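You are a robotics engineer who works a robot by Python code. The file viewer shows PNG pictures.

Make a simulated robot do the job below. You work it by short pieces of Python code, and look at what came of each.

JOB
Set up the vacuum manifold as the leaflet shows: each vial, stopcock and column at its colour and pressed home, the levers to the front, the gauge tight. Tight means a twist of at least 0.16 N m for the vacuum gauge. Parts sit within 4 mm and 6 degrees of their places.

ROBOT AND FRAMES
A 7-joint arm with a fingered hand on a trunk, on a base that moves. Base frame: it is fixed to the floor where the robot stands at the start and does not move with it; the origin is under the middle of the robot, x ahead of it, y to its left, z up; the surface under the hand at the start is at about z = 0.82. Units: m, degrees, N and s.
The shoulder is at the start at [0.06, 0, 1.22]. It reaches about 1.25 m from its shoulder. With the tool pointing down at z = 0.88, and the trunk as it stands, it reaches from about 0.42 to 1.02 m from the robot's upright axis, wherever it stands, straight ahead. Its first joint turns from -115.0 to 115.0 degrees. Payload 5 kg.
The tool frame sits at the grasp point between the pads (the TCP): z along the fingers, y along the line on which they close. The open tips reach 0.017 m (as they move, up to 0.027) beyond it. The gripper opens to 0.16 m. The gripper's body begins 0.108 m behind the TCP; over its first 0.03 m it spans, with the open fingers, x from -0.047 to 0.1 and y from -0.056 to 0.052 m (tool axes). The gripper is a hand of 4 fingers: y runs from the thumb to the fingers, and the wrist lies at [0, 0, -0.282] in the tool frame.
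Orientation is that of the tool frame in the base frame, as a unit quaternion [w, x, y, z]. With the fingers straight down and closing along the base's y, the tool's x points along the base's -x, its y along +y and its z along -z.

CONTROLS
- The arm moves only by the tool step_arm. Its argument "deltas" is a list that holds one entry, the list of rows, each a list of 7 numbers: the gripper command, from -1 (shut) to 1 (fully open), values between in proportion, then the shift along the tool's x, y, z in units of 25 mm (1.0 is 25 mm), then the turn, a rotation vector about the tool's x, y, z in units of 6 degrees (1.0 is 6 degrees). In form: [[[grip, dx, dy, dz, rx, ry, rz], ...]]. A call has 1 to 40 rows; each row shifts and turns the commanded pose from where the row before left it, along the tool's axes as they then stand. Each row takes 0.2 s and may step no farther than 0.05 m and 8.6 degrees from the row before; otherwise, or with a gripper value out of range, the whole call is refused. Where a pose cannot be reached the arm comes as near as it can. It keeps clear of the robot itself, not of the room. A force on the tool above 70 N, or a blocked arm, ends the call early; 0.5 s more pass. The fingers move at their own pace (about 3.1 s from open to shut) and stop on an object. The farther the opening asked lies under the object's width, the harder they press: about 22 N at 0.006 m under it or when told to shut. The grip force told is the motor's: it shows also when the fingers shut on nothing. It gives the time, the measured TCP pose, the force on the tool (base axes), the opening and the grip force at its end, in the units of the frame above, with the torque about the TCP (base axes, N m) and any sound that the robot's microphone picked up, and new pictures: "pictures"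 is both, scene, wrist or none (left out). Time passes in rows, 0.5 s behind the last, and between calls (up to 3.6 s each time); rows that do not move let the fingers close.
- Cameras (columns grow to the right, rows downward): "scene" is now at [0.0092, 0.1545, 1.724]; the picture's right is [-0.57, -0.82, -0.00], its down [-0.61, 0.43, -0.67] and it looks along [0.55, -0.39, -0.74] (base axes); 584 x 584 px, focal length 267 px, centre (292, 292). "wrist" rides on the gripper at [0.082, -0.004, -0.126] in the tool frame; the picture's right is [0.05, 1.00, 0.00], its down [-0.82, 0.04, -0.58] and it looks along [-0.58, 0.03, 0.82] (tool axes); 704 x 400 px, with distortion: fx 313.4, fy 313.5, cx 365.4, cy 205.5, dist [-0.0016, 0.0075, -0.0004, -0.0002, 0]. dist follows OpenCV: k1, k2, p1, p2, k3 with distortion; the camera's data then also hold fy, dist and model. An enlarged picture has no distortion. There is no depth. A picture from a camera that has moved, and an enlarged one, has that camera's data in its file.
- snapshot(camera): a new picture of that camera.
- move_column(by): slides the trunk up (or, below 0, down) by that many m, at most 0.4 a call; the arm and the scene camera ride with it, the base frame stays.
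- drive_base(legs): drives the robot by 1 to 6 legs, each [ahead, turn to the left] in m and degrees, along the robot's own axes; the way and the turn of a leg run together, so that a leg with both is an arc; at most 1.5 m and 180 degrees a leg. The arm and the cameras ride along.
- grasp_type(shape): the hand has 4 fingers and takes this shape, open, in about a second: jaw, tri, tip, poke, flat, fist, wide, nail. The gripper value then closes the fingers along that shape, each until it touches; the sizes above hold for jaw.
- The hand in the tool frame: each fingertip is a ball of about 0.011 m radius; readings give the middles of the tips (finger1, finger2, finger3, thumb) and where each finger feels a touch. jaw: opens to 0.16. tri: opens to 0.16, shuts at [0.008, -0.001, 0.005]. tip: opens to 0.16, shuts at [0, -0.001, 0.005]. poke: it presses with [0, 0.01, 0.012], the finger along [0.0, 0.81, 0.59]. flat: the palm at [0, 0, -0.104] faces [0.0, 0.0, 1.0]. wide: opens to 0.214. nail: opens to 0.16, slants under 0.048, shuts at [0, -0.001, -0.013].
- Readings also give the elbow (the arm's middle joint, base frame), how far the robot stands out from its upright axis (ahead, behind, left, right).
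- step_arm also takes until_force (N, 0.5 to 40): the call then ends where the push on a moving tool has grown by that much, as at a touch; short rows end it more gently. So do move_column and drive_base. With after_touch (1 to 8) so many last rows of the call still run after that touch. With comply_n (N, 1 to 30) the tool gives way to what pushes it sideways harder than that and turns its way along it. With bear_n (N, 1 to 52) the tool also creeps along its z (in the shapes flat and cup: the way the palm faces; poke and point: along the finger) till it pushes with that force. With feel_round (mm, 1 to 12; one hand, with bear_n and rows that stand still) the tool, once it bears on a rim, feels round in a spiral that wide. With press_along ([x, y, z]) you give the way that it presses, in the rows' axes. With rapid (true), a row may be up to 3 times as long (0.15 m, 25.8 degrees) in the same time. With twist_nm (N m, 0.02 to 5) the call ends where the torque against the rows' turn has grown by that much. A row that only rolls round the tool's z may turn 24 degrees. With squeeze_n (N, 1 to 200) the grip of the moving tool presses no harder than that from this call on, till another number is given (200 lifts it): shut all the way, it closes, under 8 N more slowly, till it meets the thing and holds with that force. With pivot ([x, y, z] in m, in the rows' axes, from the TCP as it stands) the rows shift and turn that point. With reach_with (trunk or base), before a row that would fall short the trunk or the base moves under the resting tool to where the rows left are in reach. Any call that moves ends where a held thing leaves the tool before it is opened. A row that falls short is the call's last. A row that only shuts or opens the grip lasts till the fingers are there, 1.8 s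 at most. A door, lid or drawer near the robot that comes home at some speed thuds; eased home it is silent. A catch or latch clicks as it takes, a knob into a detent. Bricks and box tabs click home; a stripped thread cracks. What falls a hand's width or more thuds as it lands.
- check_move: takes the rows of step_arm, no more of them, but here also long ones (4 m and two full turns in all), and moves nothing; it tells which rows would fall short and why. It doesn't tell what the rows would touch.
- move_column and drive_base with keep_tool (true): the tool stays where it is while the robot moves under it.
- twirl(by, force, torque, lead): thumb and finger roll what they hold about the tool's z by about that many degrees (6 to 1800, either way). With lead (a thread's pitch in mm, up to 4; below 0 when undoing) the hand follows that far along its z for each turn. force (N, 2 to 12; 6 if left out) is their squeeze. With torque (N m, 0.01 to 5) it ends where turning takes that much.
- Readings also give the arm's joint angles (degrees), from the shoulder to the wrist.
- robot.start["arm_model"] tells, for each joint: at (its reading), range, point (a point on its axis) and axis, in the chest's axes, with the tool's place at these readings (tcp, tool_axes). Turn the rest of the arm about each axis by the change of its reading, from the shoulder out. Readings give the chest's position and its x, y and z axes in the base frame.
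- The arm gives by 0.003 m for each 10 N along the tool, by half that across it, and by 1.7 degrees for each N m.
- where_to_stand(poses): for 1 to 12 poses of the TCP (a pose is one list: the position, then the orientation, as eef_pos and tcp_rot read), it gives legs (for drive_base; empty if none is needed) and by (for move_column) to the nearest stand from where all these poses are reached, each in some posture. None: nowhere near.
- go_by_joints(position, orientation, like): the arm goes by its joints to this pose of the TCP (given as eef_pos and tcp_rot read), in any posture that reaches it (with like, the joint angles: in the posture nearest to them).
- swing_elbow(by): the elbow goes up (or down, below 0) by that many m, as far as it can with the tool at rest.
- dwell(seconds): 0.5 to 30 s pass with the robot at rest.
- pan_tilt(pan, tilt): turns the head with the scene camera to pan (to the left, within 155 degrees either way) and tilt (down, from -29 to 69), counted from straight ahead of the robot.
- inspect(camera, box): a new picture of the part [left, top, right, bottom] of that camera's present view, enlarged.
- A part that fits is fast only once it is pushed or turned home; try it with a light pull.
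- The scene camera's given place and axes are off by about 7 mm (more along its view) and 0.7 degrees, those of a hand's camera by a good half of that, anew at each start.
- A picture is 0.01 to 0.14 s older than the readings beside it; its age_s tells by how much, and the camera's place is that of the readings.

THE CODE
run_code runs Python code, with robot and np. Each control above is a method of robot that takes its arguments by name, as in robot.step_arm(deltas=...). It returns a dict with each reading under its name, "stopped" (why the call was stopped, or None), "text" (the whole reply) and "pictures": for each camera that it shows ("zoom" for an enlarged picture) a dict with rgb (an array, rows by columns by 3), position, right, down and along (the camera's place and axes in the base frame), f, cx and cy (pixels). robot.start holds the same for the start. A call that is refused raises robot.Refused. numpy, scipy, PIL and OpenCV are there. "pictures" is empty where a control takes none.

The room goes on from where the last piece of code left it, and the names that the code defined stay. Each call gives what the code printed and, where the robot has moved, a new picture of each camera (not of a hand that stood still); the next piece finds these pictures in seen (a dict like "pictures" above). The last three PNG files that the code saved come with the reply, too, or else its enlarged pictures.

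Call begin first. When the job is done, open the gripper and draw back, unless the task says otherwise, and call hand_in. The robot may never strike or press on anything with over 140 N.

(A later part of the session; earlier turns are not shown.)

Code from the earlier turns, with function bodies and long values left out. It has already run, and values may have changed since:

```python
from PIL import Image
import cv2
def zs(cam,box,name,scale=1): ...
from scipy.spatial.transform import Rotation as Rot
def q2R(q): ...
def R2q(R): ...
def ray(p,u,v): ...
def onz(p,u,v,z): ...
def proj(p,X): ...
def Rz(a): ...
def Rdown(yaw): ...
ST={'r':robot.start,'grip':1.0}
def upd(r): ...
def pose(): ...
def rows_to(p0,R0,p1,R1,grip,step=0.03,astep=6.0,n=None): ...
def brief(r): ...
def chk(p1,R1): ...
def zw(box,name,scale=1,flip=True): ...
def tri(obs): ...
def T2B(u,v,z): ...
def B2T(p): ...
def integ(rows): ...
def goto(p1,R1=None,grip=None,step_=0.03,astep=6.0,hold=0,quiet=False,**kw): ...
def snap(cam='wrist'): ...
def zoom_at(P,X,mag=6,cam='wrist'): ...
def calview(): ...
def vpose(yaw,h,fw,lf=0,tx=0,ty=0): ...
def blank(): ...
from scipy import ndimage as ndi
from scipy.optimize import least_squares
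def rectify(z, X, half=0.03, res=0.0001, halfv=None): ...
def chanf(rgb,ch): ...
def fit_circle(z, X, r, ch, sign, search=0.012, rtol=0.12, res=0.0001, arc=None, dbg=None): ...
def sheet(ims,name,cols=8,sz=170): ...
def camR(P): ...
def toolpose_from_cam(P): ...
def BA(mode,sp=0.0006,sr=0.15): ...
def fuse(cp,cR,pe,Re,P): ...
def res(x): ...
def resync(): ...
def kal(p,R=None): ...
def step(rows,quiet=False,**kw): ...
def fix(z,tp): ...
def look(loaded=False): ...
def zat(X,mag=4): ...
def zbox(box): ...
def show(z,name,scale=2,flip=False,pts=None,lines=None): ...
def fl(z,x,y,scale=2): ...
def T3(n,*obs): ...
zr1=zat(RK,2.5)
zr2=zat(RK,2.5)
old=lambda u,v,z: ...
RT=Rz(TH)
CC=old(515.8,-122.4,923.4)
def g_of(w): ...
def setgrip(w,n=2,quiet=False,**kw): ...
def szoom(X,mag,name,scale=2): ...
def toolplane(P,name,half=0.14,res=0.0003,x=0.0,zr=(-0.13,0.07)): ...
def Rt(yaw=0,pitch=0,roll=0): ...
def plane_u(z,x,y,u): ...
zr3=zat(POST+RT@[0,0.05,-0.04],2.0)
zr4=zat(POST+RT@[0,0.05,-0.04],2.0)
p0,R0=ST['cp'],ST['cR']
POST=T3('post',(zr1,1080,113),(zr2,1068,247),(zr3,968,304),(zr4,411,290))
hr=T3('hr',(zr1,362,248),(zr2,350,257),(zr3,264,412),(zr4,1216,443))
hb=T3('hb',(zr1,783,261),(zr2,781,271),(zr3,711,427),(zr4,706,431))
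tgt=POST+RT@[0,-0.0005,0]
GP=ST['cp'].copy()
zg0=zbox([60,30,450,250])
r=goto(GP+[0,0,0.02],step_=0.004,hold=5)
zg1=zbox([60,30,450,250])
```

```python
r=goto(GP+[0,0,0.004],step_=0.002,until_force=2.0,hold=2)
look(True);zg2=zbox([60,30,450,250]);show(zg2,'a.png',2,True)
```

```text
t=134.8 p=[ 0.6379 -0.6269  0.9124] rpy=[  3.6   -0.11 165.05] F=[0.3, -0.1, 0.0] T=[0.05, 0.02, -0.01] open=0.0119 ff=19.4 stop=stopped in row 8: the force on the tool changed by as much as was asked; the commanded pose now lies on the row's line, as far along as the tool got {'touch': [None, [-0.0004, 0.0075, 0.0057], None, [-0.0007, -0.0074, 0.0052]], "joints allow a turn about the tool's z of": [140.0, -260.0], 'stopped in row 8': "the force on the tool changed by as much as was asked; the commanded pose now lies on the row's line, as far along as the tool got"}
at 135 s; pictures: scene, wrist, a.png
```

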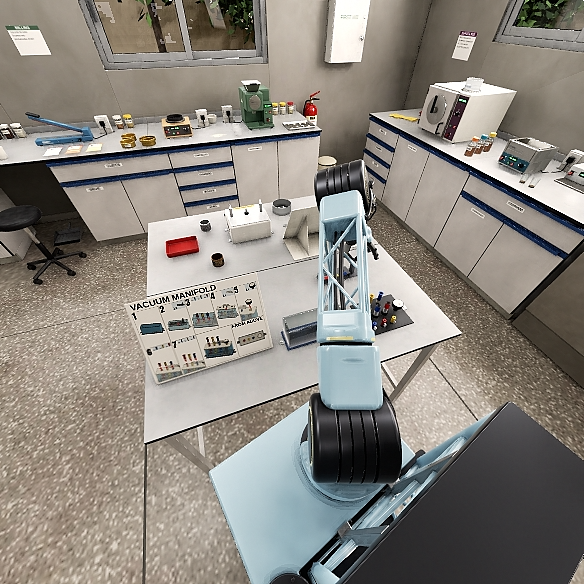

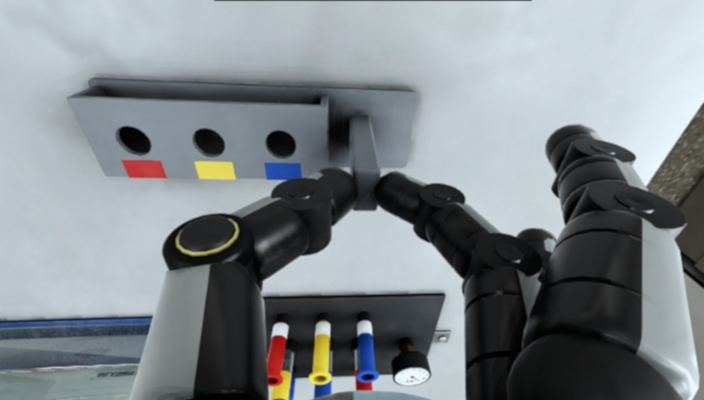

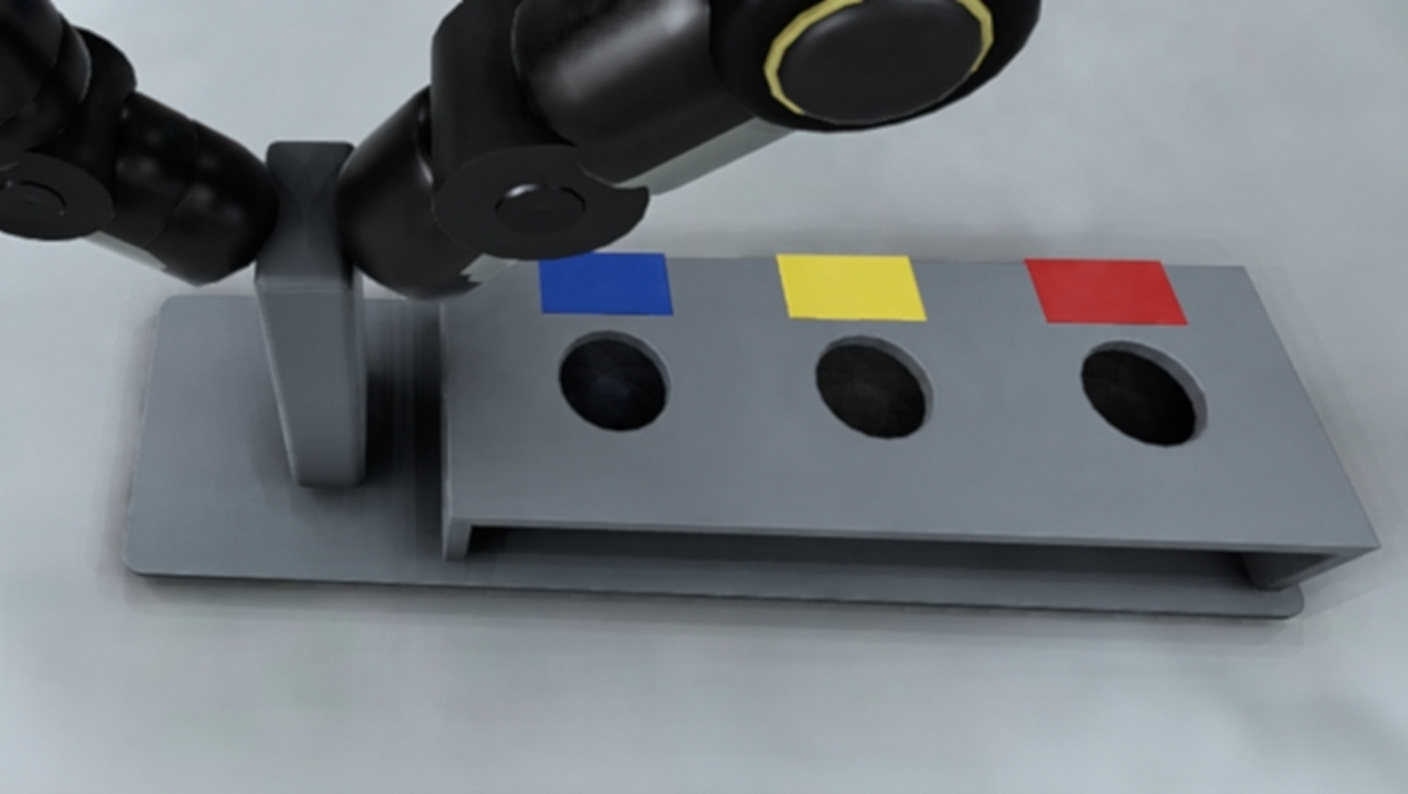

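```python
def edge_fit(zs,model,t0,R0,wins=(14,8,4,3),dof=None,prior=None,minG=2.0):
    # model: list of (Nx3 polyline samples) in object frame; returns t,R
    if isinstance(zs,dict): zs=[zs]
    t,R=np.array(t0,float),R0.copy()
    ims=[[ndi.gaussian_filter(z['rgb'][...,c].astype(float),1.0) for c in range(3)] for z in zs]
    for wd in wins:
        data=[]
        for z,im in zip(zs,ims):
            H,W=im[0].shape;Ps=[];Qs=[];Ns=[]
            for L in model:
                uv=proj(z,t+L@R.T);tg=np.gradient(uv,axis=0);tg/=np.linalg.norm(tg,axis=1)[:,None];nm=np.c_[-tg[:,1],tg[:,0]]
                ds=np.arange(-wd-1,wd+1.01,0.25)
                U=uv[:,0:1]+nm[:,0:1]*ds;V=uv[:,1:2]+nm[:,1:2]*ds
                g=np.sqrt(sum(np.gradient(ndi.map_coordinates(c,[V,U],order=1,mode='nearest'),0.25,axis=1)**2 for c in im))
                g=ndi.gaussian_filter1d(g,2,axis=1)
                k=g.argmax(1);ok=(g.max(1)>minG)&(k>3)&(k<len(ds)-4)&(uv[:,0]>2)&(uv[:,0]<W-3)&(uv[:,1]>2)&(uv[:,1]<H-3)
                Ps.append(L[ok]);Qs.append((uv+nm*ds[k][:,None])[ok]);Ns.append(nm[ok])
            data.append((z,np.vstack(Ps),np.vstack(Qs),np.vstack(Ns)))
        idx=list(range(6)) if dof is None else dof
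        def un(x):
            y=np.zeros(6);y[idx]=x;return t+RT@y[:3],Rot.from_rotvec(RT@y[3:]).as_matrix()@R
        def f(x):
            tt,RR=un(x);return np.concatenate([((proj(z,tt+P@RR.T)-Q)*N).sum(1) for z,P,Q,N in data])
        s=least_squares(f,np.zeros(len(idx)),loss='cauchy',f_scale=max(0.6,wd/6),x_scale=0.001);t,R=un(s.x)
    return t,R,(float(np.median(np.abs(s.fun))),float(np.mean(np.abs(s.fun)<1)),len(s.fun))
def seg(a,b,n=14,m=0.1): a,b=np.array(a,float)/1000,np.array(b,float)/1000;return a+np.linspace(m,1-m,n)[:,None]*(b-a)
def circ(c,r,a0=0,a1=360,n=36): th=np.radians(np.linspace(a0,a1,n));return (np.array(c,float)+r*np.c_[np.cos(th),np.sin(th),0*th])/1000
# rack frame: origin at centre of base plate, at deck height
def rack_model(which=(0,1,2)):
    M=[]
    for i in which:
        v=74.5-45*i
        M+=[seg((-13.6,v-12,.4),(-13.6,v+12,.4)),seg((-13.6,v-12,.4),(-26,v-12,.4),8),seg((-13.6,v+12,.4),(-26,v+12,.4),8)]
    return M
def pr(t,R,q=''): print((B2T(t)*1000).round(1),Rot.from_matrix(RT.T@R).as_euler('xyz',degrees=True).round(2),q)
RM=rack_model()+[seg((25.5,-44,0),(25.5,100,0),30),seg((-25.5,102,0),(25.5,102,0))]
for z in [zr1,zr2,zr3,zr4,zg0,zg2]:
    t,R,q=edge_fit(z,RM,T2B(0.777,-0.3746,0.8515),RT,wins=(10,6,4,3));pr(t,R,q)
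show(zg2,'a.png',2,True,lines=[t+L@R.T for L in RM+[circ((0,74.5-45*i,0),10) for i in range(3)]])
r=setgrip(0.035,quiet=True)
tgt=POST.copy();tgt[2]=0.890
r=goto(tgt,Rt(-180,0,0),step_=0.005,hold=1)
r=setgrip(0.02,quiet=True)
r=setgrip(0.0,n=4,squeeze_n=200)
```

```text
[ 778.1 -374.4  851.7] [-0.58  0.87 -0.34] (0.223005181311594, 0.9328358208955224, 134)
[ 777.6 -374.6  851.1] [-0.94  3.93 -0.19] (0.23254081229991408, 0.9477611940298507, 134)
[ 777.4 -374.4  851.7] [-0.11  1.24 -0.14] (0.05705015487648961, 0.9477611940298507, 134)
[ 778.  -374.5  851.7] [-0.56  2.62  0.22] (0.1888579345838345, 0.9465648854961832, 131)
[ 779.3 -375.2  853. ] [-1.13  1.73  0.44] (0.24161856528953046, 0.937984496124031, 129)
[ 779.4 -376.1  853.5] [-0.93  1.68  0.15] (0.23227940464862268, 0.9701492537313433, 134)
t=138.6 p=[ 0.6379 -0.6256  0.8882] rpy=[  0.58  -0.04 165.18] F=[0.4, 0.0, 1.1] T=[-0.02, 0.01, -0.01] open=0.0355 ff=0.1 stop=None {"joints allow a turn about the tool's z of": [140.0, -250.0]}
t=143.8 p=[ 0.6378 -0.6259  0.888 ] rpy=[  0.7   -0.02 165.18] F=[-0.6, 0.3, -0.6] T=[-0.03, 0.02, -0.03] open=0.0096 ff=21.9 stop=None {'mean force': [0.0, 0.03, -0.17], 'touch': [None, [0.0002, 0.007, 0.0054], None, [0.0003, -0.007, 0.0041]], "joints allow a turn about the tool's z of": [140.0, -250.0]}
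[[0.0298, 0.0968, 0.0038], [0.0011, 0.0142, 0.0054], [-0.0304, 0.095, 0.0046], [-0.0005, -0.0166, 0.0045]]
at 144 s; pictures: scene, wrist, a.png
```

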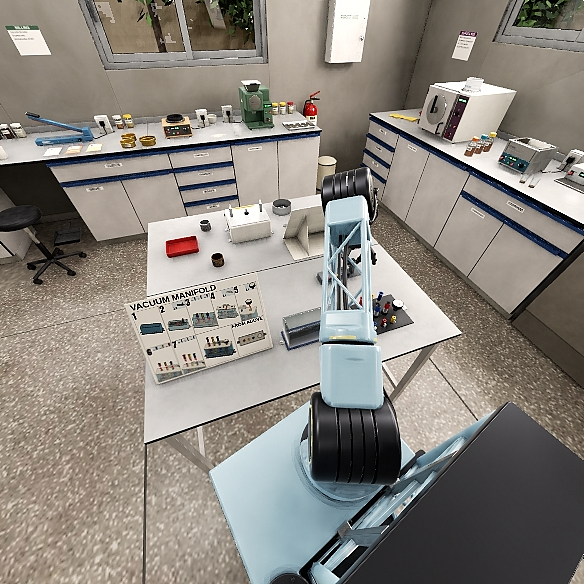

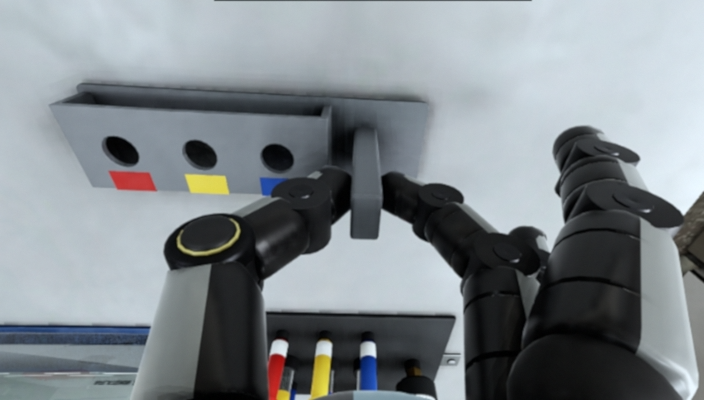

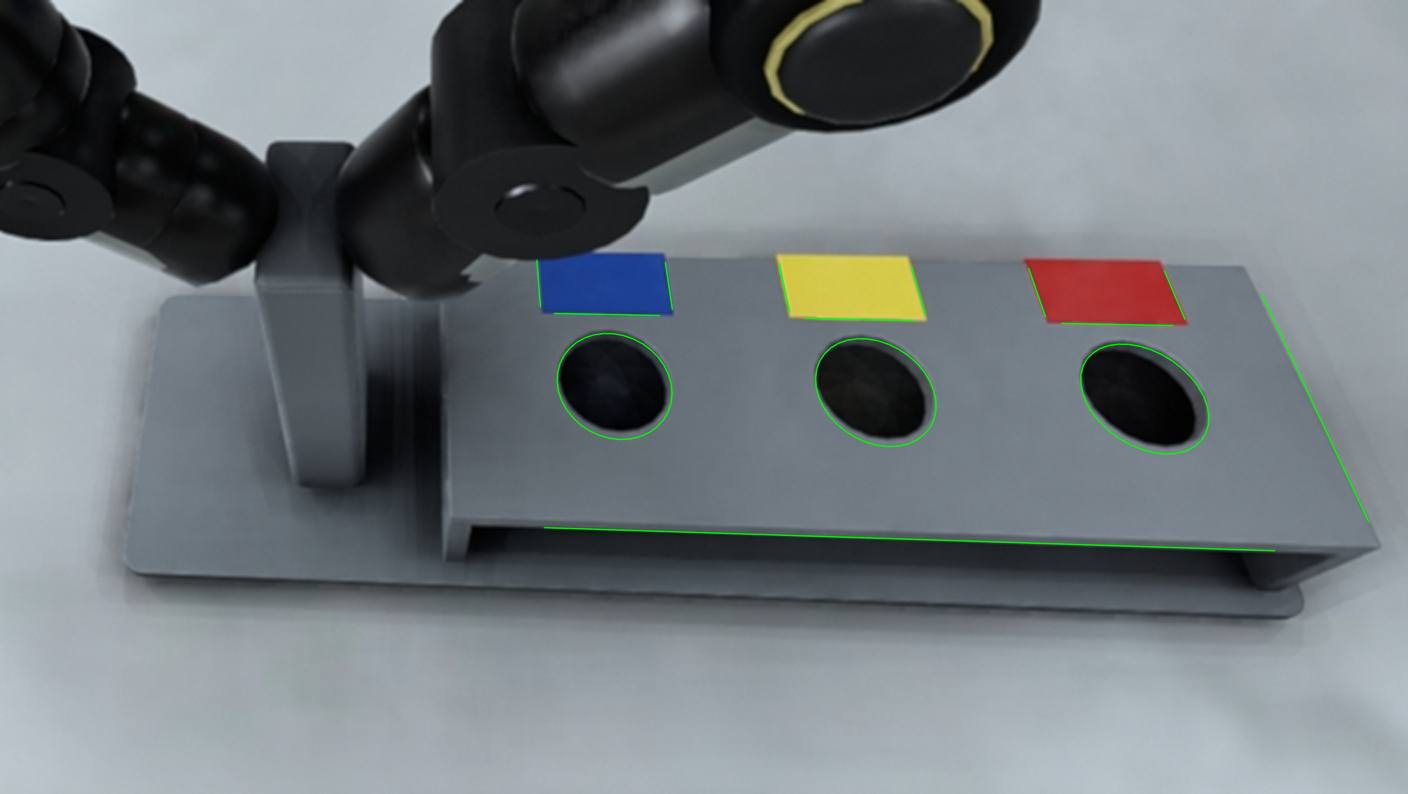

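```python
GP=ST['cp'].copy();ims=[]
look(True);zz=[zbox([30,30,450,268])]
for h in [0.005,0.010,0.016,0.025]:
    r=goto(GP+[0,0,h],step_=0.002,hold=5,quiet=True);print(h,r['mean force'],r['wrist_torque'],r['opening'],r['finger_force'],r.get('touch'))
    look(True);zz.append(zbox([30,30,450,268]))
S=np.vstack([np.hstack([zz[0]['rgb'][::-1,::-1],zz[1]['rgb'][::-1,::-1]]),np.hstack([zz[3]['rgb'][::-1,::-1],zz[4]['rgb'][::-1,::-1]])]);Image.fromarray(S).save('a.png')
```

```text
0.005 [-0.08, 0.17, -0.86] [-0.04, 0.03, -0.01] 0.0096 21.8 [None, [0.0001, 0.0074, 0.0054], None, [-0.0004, -0.0064, 0.0049]]
0.01 [-0.07, 0.04, -0.55] [-0.08, 0.01, -0.02] 0.0096 21.7 [None, [-0.0005, 0.0068, 0.0064], None, [0.0005, -0.0075, 0.004]]
0.016 [0.08, 0.04, -0.84] [-0.05, 0.02, 0.04] 0.0096 22.0 [None, [-0.0002, 0.0067, 0.0054], None, [0.0002, -0.0072, 0.004]]
0.025 [-0.02, -0.04, -1.0] [-0.06, 0.02, 0.01] 0.0096 22.4 [None, [0.0004, 0.007, 0.0056], None, [-0.0006, -0.0075, 0.0036]]
at 151 s; pictures: scene, wrist, a.png
```

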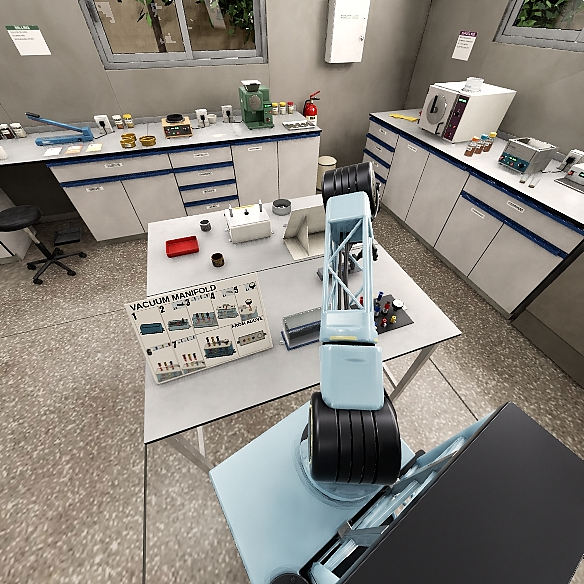

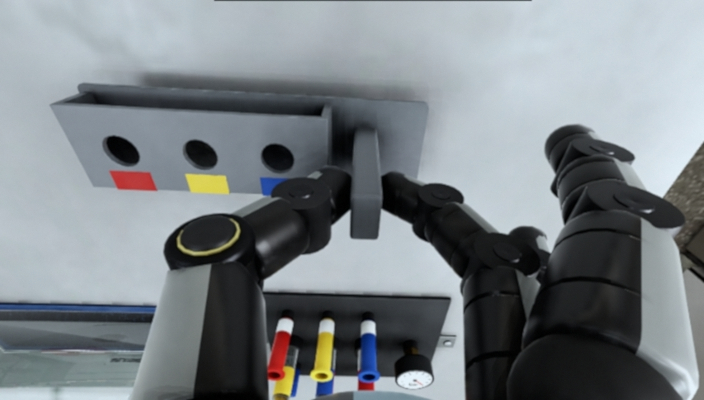

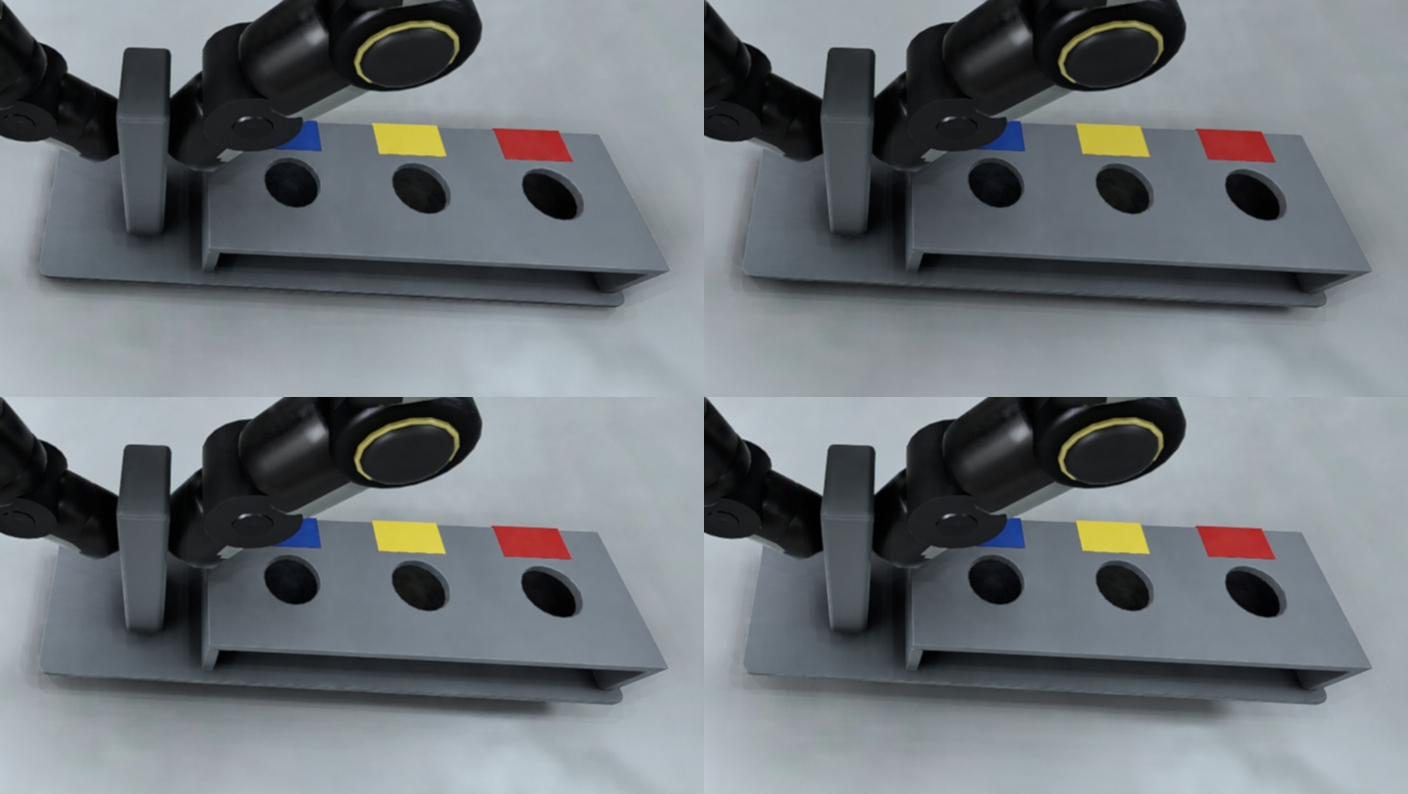

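```python
r=goto(GP+[0,0,0.0],step_=0.003,hold=1)
r=setgrip(0.03,quiet=True)
r=goto(GP+[0,0,0.0125],Rt(-180,0,-0.3),step_=0.005,hold=1)
r=setgrip(0.02,quiet=True)
r=setgrip(0.0,n=4)
GP=ST['cp'].copy();print(GP)
look(True);zz=[zbox([30,30,450,268])]
for h in [0.004,0.010,0.02]:
    r=goto(GP+[0,0,h],step_=0.002,hold=5,quiet=True);print(h,r['mean force'],r['wrist_torque'],r['opening'],r['finger_force'],r.get('touch'))
    look(True);zz.append(zbox([30,30,450,268]))
def quad(zz,name='a.png'):
    S=np.vstack([np.hstack([zz[0]['rgb'][::-1,::-1],zz[1]['rgb'][::-1,::-1]]),np.hstack([zz[2]['rgb'][::-1,::-1],zz[3]['rgb'][::-1,::-1]])]);Image.fromarray(S).save(name)
quad(zz)
```

```text
t=153.5 p=[ 0.6376 -0.6279  0.8873] rpy=[  0.23   0.03 165.05] F=[-0.7, 0.0, -0.8] T=[-0.04, 0.0, 0.04] open=0.0096 ff=22.2 stop=None {'touch': [None, [0.0, 0.0072, 0.0067], None, [-0.0006, -0.0074, 0.003]], "joints allow a turn about the tool's z of": [140.0, -250.0]}
t=156.7 p=[ 0.6372 -0.6274  0.9018] rpy=[  0.21   0.14 165.05] F=[-0.3, 0.6, 1.0] T=[-0.02, 0.0, -0.02] open=0.0312 ff=0.0 stop=None {"joints allow a turn about the tool's z of": [140.0, -250.0]}
t=161.1 p=[ 0.6375 -0.6276  0.9015] rpy=[  0.23   0.03 165.05] F=[0.4, 0.5, 0.1] T=[-0.08, -0.04, 0.02] open=0.0116 ff=22.0 stop=None {'mean force': [-0.28, 0.12, 0.25], 'touch': [None, [0.0006, 0.0069, 0.005], None, [0.0, -0.0069, 0.0031]], "joints allow a turn about the tool's z of": [140.0, -250.0]}
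[[0.0304, 0.1027, 0.0018], [-0.0001, 0.0142, 0.0046], [-0.0302, 0.0939, 0.0049], [-0.0002, -0.0173, 0.0031]]
[ 0.6376 -0.6263  0.9016]
0.004 [-0.21, -0.11, -1.0] [-0.04, 0.02, 0.0] 0.0115 21.9 [None, [0.0002, 0.0075, 0.0048], None, [-0.0004, -0.0068, 0.0026]]
0.01 [-0.21, 0.37, -0.53] [-0.03, 0.04, -0.04] 0.0115 21.8 [None, [-0.0004, 0.0061, 0.0051], None, [0.0003, -0.0068, 0.0032]]
0.02 [-0.11, -0.09, -0.76] [-0.03, 0.02, 0.0] 0.0116 22.2 [None, [0.0004, 0.0064, 0.005], None, [-0.0008, -0.0078, 0.003]]
at 167 s; pictures: scene, wrist, a.png
```

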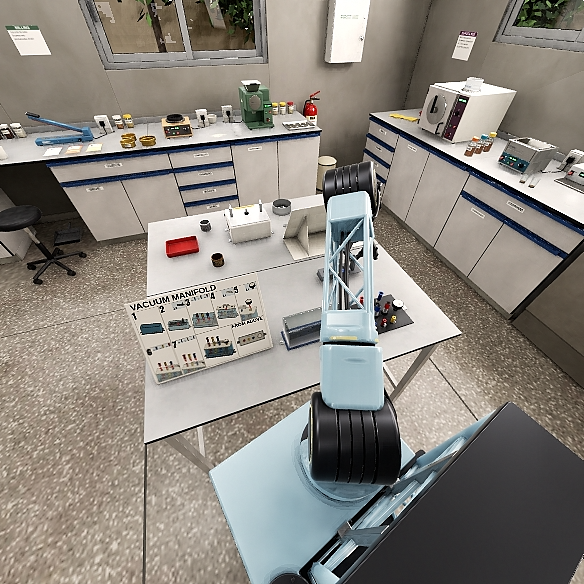

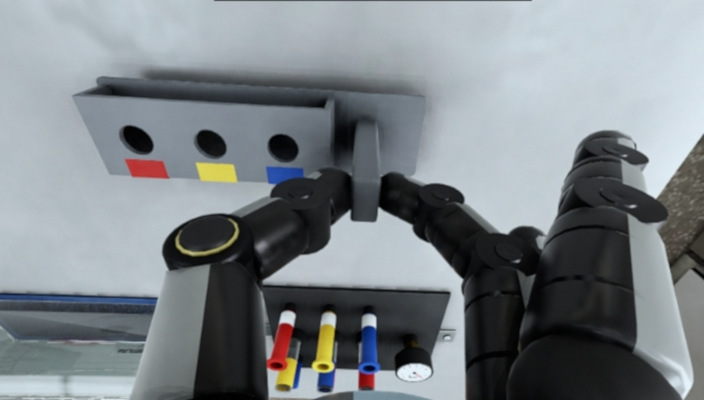

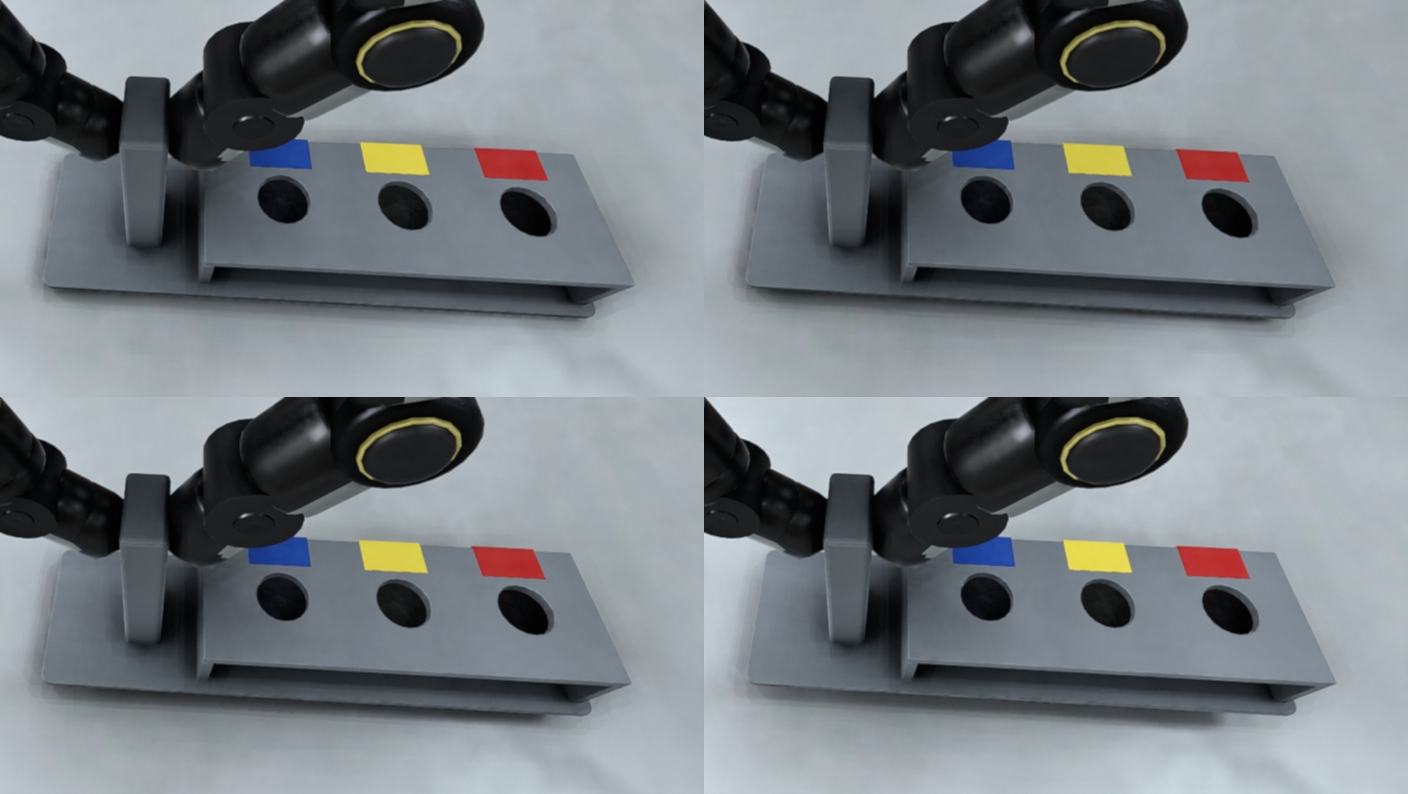

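```python
RM=rack_model()+[seg((-25.5,102,0),(25.5,102,0))]
t0_,R0_,q=edge_fit(zz[0],RM,T2B(0.7775,-0.3746,0.852),RT,wins=(10,6,4,3),dof=[0,1,2,5]);pr(t0_,R0_,q)
t1_,R1_,q=edge_fit(zz[3],RM,t0_+[0,0,0.02],R0_,wins=(6,4,3),dof=[0,1,2,3,5]);pr(t1_,R1_,q)
for z,t,R in [(zz[0],t0_,R0_),(zz[3],t1_,R1_)]:
    p,Rr=z['tool'];print('rack in tool',Rr.T@(t-p)*1000, B2T(t-p)*1000)
BASE=np.array([[-29.5,-105.5,-26.5],[29.5,-105.5,-26.5],[29.5,105.5,-26.5],[-29.5,105.5,-26.5],[-29.5,-105.5,-26.5]])/1000
show(zz[3],'a.png',2,True,lines=[t1_+L@R1_.T for L in RM+[BASE]+[circ((0,74.5-45*i,0),9.5) for i in range(3)]])
p,Rr=zz[3]['tool'];rk_t=Rr.T@(t1_-p);rk_R=Rr.T@R1_
goto(GP+[0,0,0.14],step_=0.01,quiet=True)
Rh=Rt(-180,0,0)
over=CC-Rh@rk_t;over[2]=1.04
r=goto(over,Rh,step_=0.015,hold=3)
look(True);z=zbox([30,30,450,268])
RIM=np.array([[-33,-108,0],[33,-108,0],[33,108,0],[-33,108,0],[-33,-108,0]])/1000
p,Rr=z['tool']
show(z,'b.png',2,True,lines=[CC+RIM@RT.T,p+(rk_t+BASE@rk_R.T)@Rr.T])
```

```text
[ 778.5 -374.4  851.9] [ 0.    0.   -0.38] (0.23976902444514922, 0.8712871287128713, 101)
[ 780.2 -374.8  873.9] [-1.16 -0.    0.36] (0.22242448036840723, 0.9, 100)
rack in tool [  1.2755 -67.9763  49.3912] [  1.4878  67.7665 -49.6727]
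rack in tool [  2.6873 -67.1451  47.139 ] [  2.5207  67.3393 -46.8704]
t=175.1 p=[ 0.442  -0.325   1.0388] rpy=[ -0.1   -0.13 165.07] F=[-0.5, -0.1, 0.7] T=[-0.05, 0.01, 0.02] open=0.0115 ff=21.8 stop=None {'mean force': [-0.33, 0.21, -0.93], 'touch': [None, [0.0004, 0.007, 0.0048], None, [-0.0002, -0.0069, 0.0026]], "joints allow a turn about the tool's z of": [170.0, -300.0]}
at 175 s; pictures: scene, wrist, a.png, b.png
```

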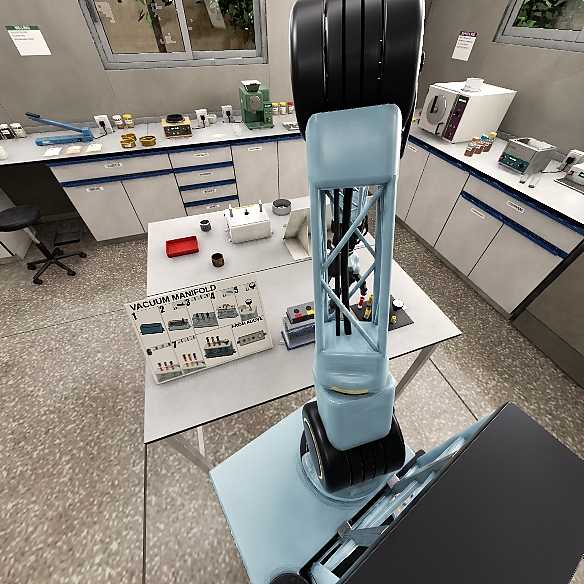

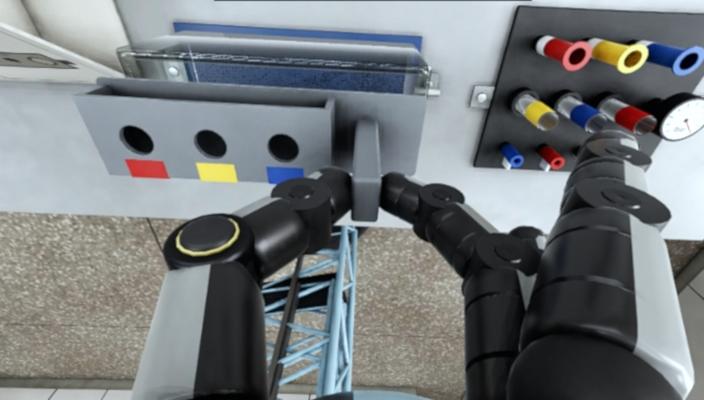

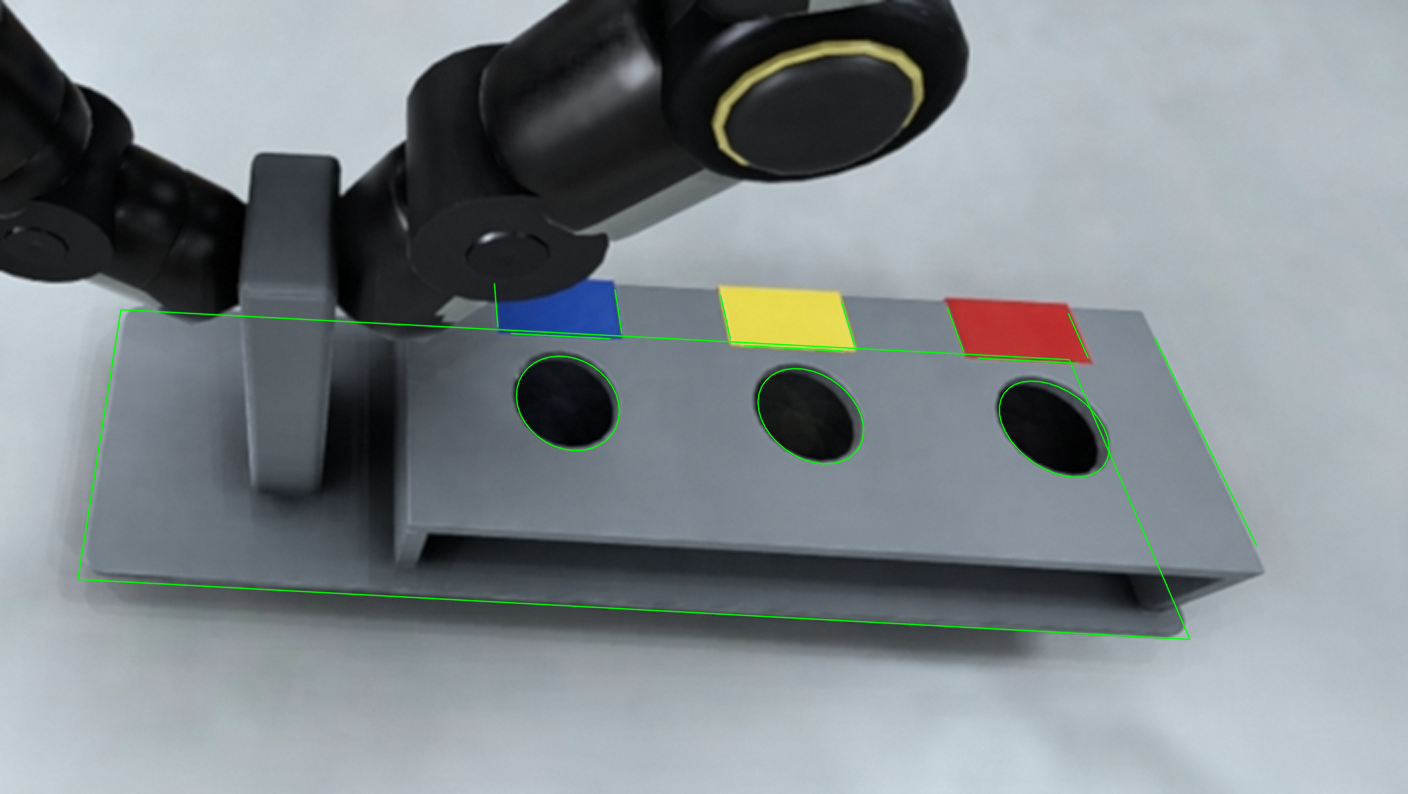

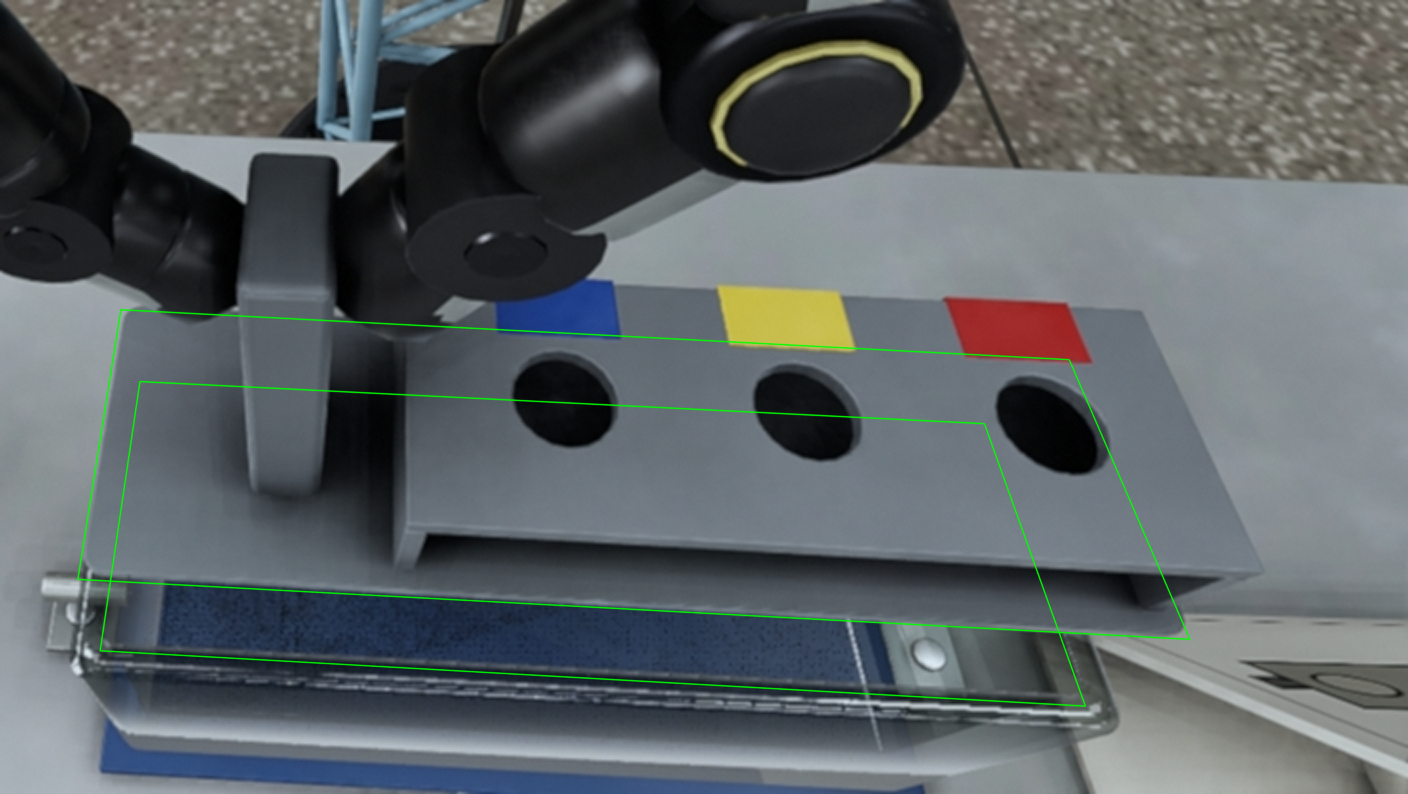

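```python
p,Rr=zz[0]['tool'];rk_t=Rr.T@(t0_-p)+[0.0003,0.0007,0.0005]
Rh=Rt(-180,0,-0.6)
over=CC-Rh@rk_t;over[2]=1.011
r=goto(over,Rh,step_=0.005,hold=3,until_force=2.5)
look(True);z=zbox([30,20,450,258])
p,Rr=z['tool']
ORIM=np.array([[-39,-114,0],[39,-114,0],[39,114,0],[-39,114,0],[-39,-114,0]])/1000
show(z,'a.png',2,True,lines=[CC+RIM@RT.T,CC+ORIM@RT.T])
show(zat(CC+RT@[0.025,-0.1,0],6),'b.png',1,True);show(zat(CC+RT@[0.025,0.1,0],6),'c.png',1,True)
```

```text
t=177.1 p=[ 0.4426 -0.3257  1.0097] rpy=[ -0.68  -0.09 165.07] F=[0.0, 0.6, -0.4] T=[-0.07, 0.02, -0.02] open=0.0115 ff=22.4 stop=None {'mean force': [0.26, -0.29, -1.09], 'touch': [None, [0.0002, 0.007, 0.0046], None, [-0.0001, -0.0076, 0.0026]], "joints allow a turn about the tool's z of": [170.0, -300.0]}
at 177 s; pictures: scene, wrist, a.png, b.png, c.png
```

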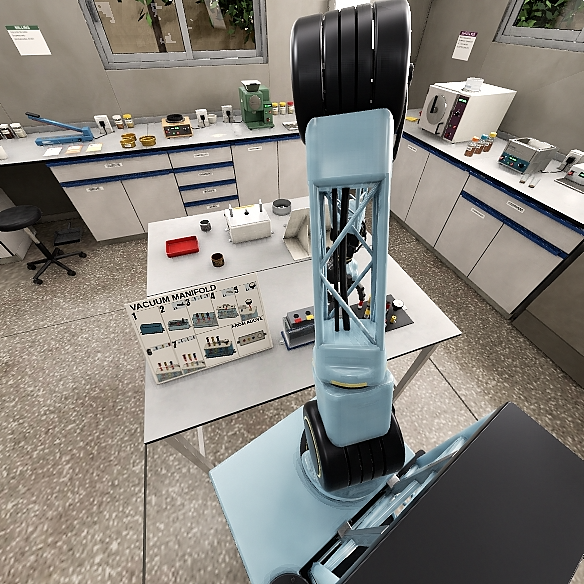

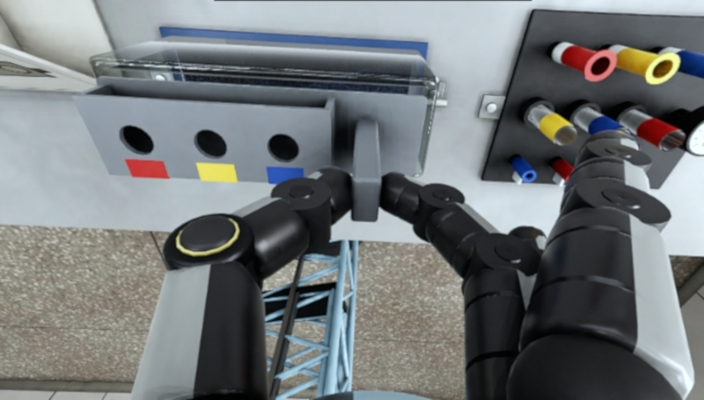

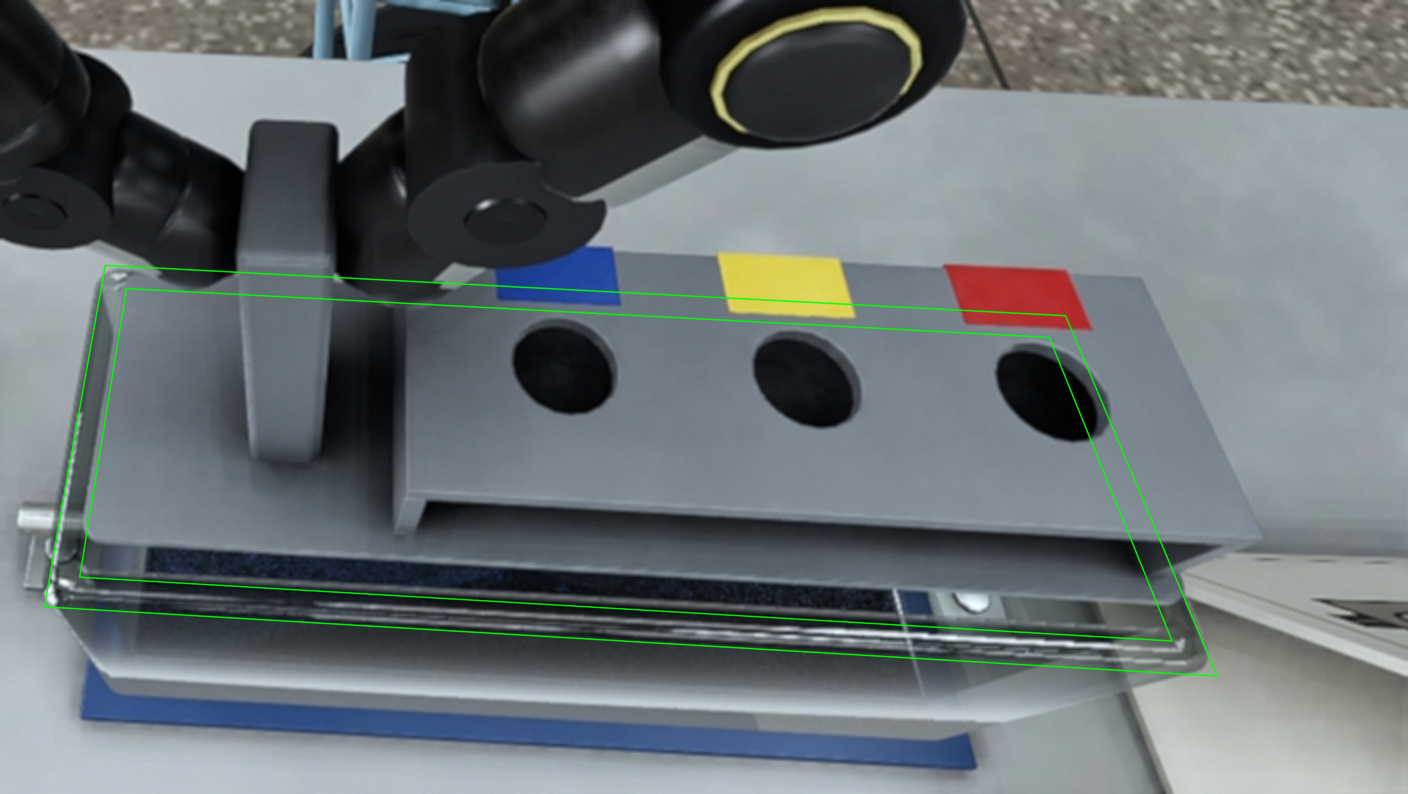

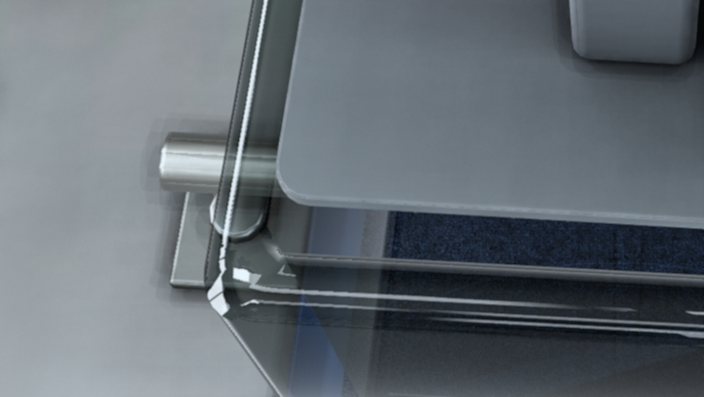

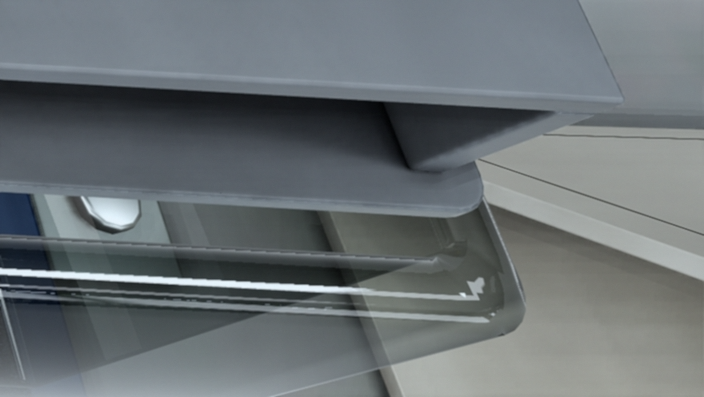

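```python
over[2]=0.996
r=goto(over,Rh,step_=0.002,hold=3,until_force=2.5)
look(True);z=zbox([30,20,450,258]);show(z,'a.png',2,True)
if not r['stopped'] and abs(r['mean force'][2]+0.9)<0.8:
    over[2]=0.935
    r=goto(over,Rh,step_=0.004,hold=3,until_force=2.5)
    look(True);z=zbox([30,20,600,342]);show(z,'b.png',2,True)
```

```text
t=178.8 p=[ 0.4432 -0.3246  1.0023] rpy=[ -0.57  -0.07 165.07] F=[0.6, 0.1, -0.1] T=[-0.06, 0.02, -0.01] open=0.0115 ff=21.7 stop=stopped in row 6: the force on the tool changed by as much as was asked; the commanded pose now lies on the row's line, as far along as the tool got {'touch': [None, [0.0003, 0.0063, 0.0048], None, [-0.0003, -0.0069, 0.0035]], "joints allow a turn about the tool's z of": [170.0, -300.0], 'stopped in row 6': "the force on the tool changed by as much as was asked; the commanded pose now lies on the row's line, as far along as the tool got"}
at 179 s; pictures: scene, wrist, a.png
```

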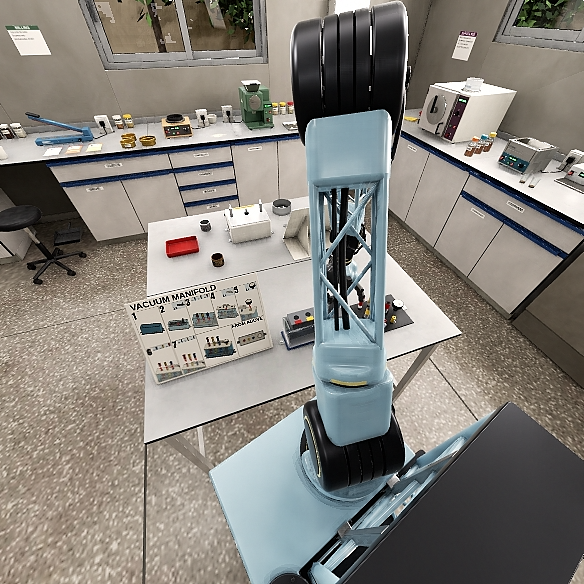

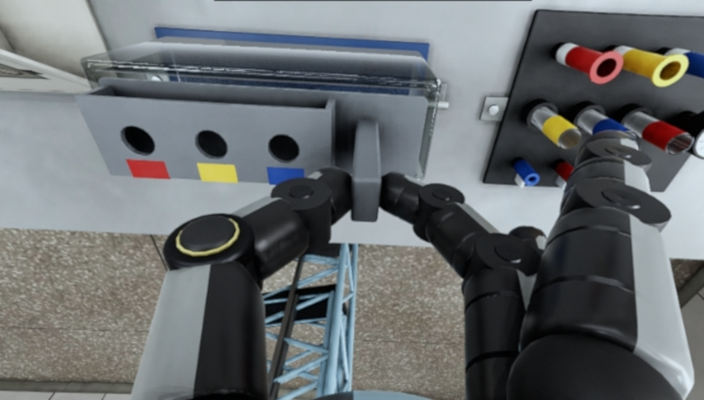

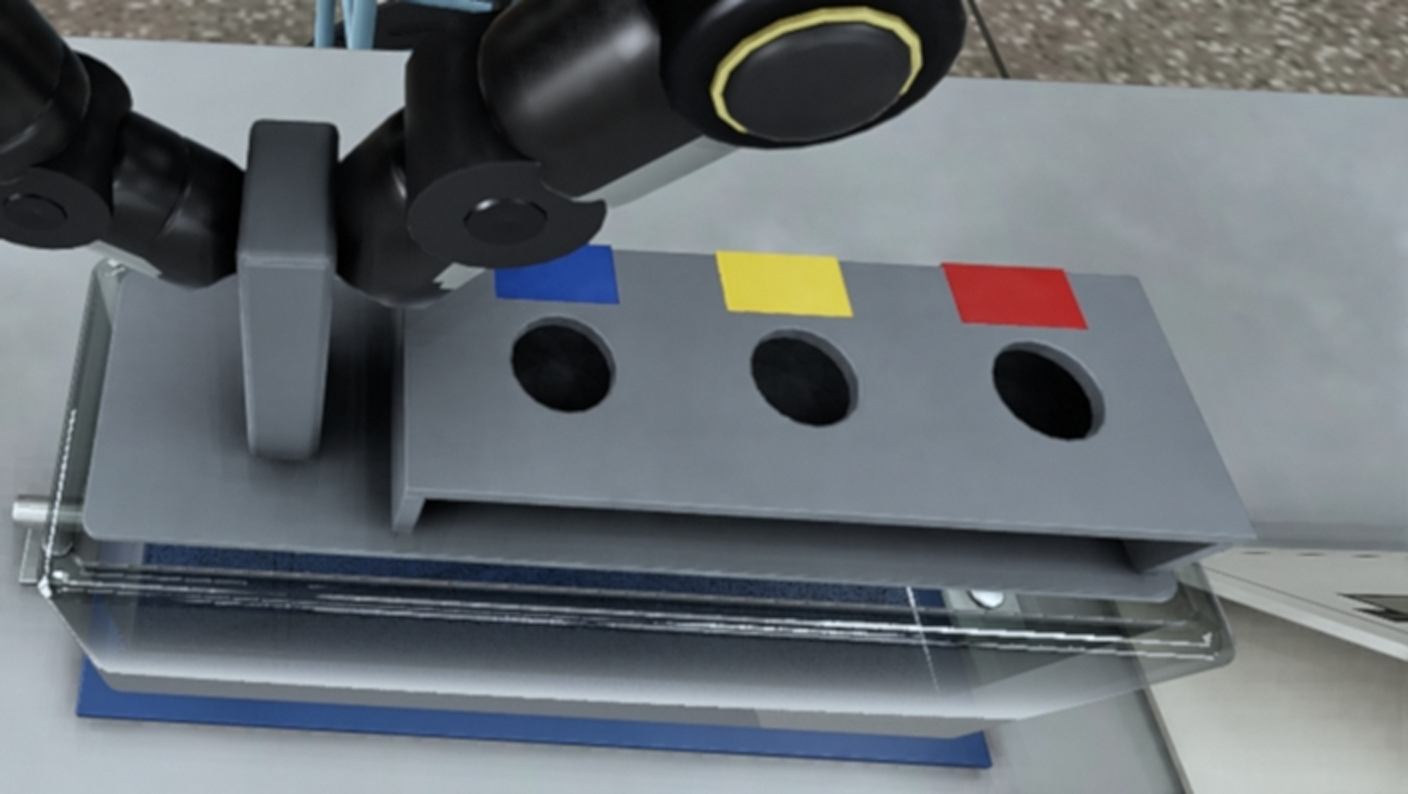

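```python
za=zbox([365,60,482,126]);zb=zbox([365,125,482,191]);zc=zbox([65,45,182,111])
for z,n in [(za,'a.png'),(zb,'b.png'),(zc,'c.png')]:
    im=rectify(z,CC+RT@{'a.png':[0.025,-0.1,0],'b.png':[-0.025,-0.1,0],'c.png':[0.025,0.1,0]}[n],0.022,0.00005)
    for k in range(0,im.shape[0],100):
        cv2.line(im,(0,k+40),(12,k+40),(0,255,0),1);cv2.line(im,(k+40,0),(k+40,12),(0,255,0),1)
    Image.fromarray(im).save(n)
```

```text
at 179 s; pictures: a.png, b.png, c.png
```

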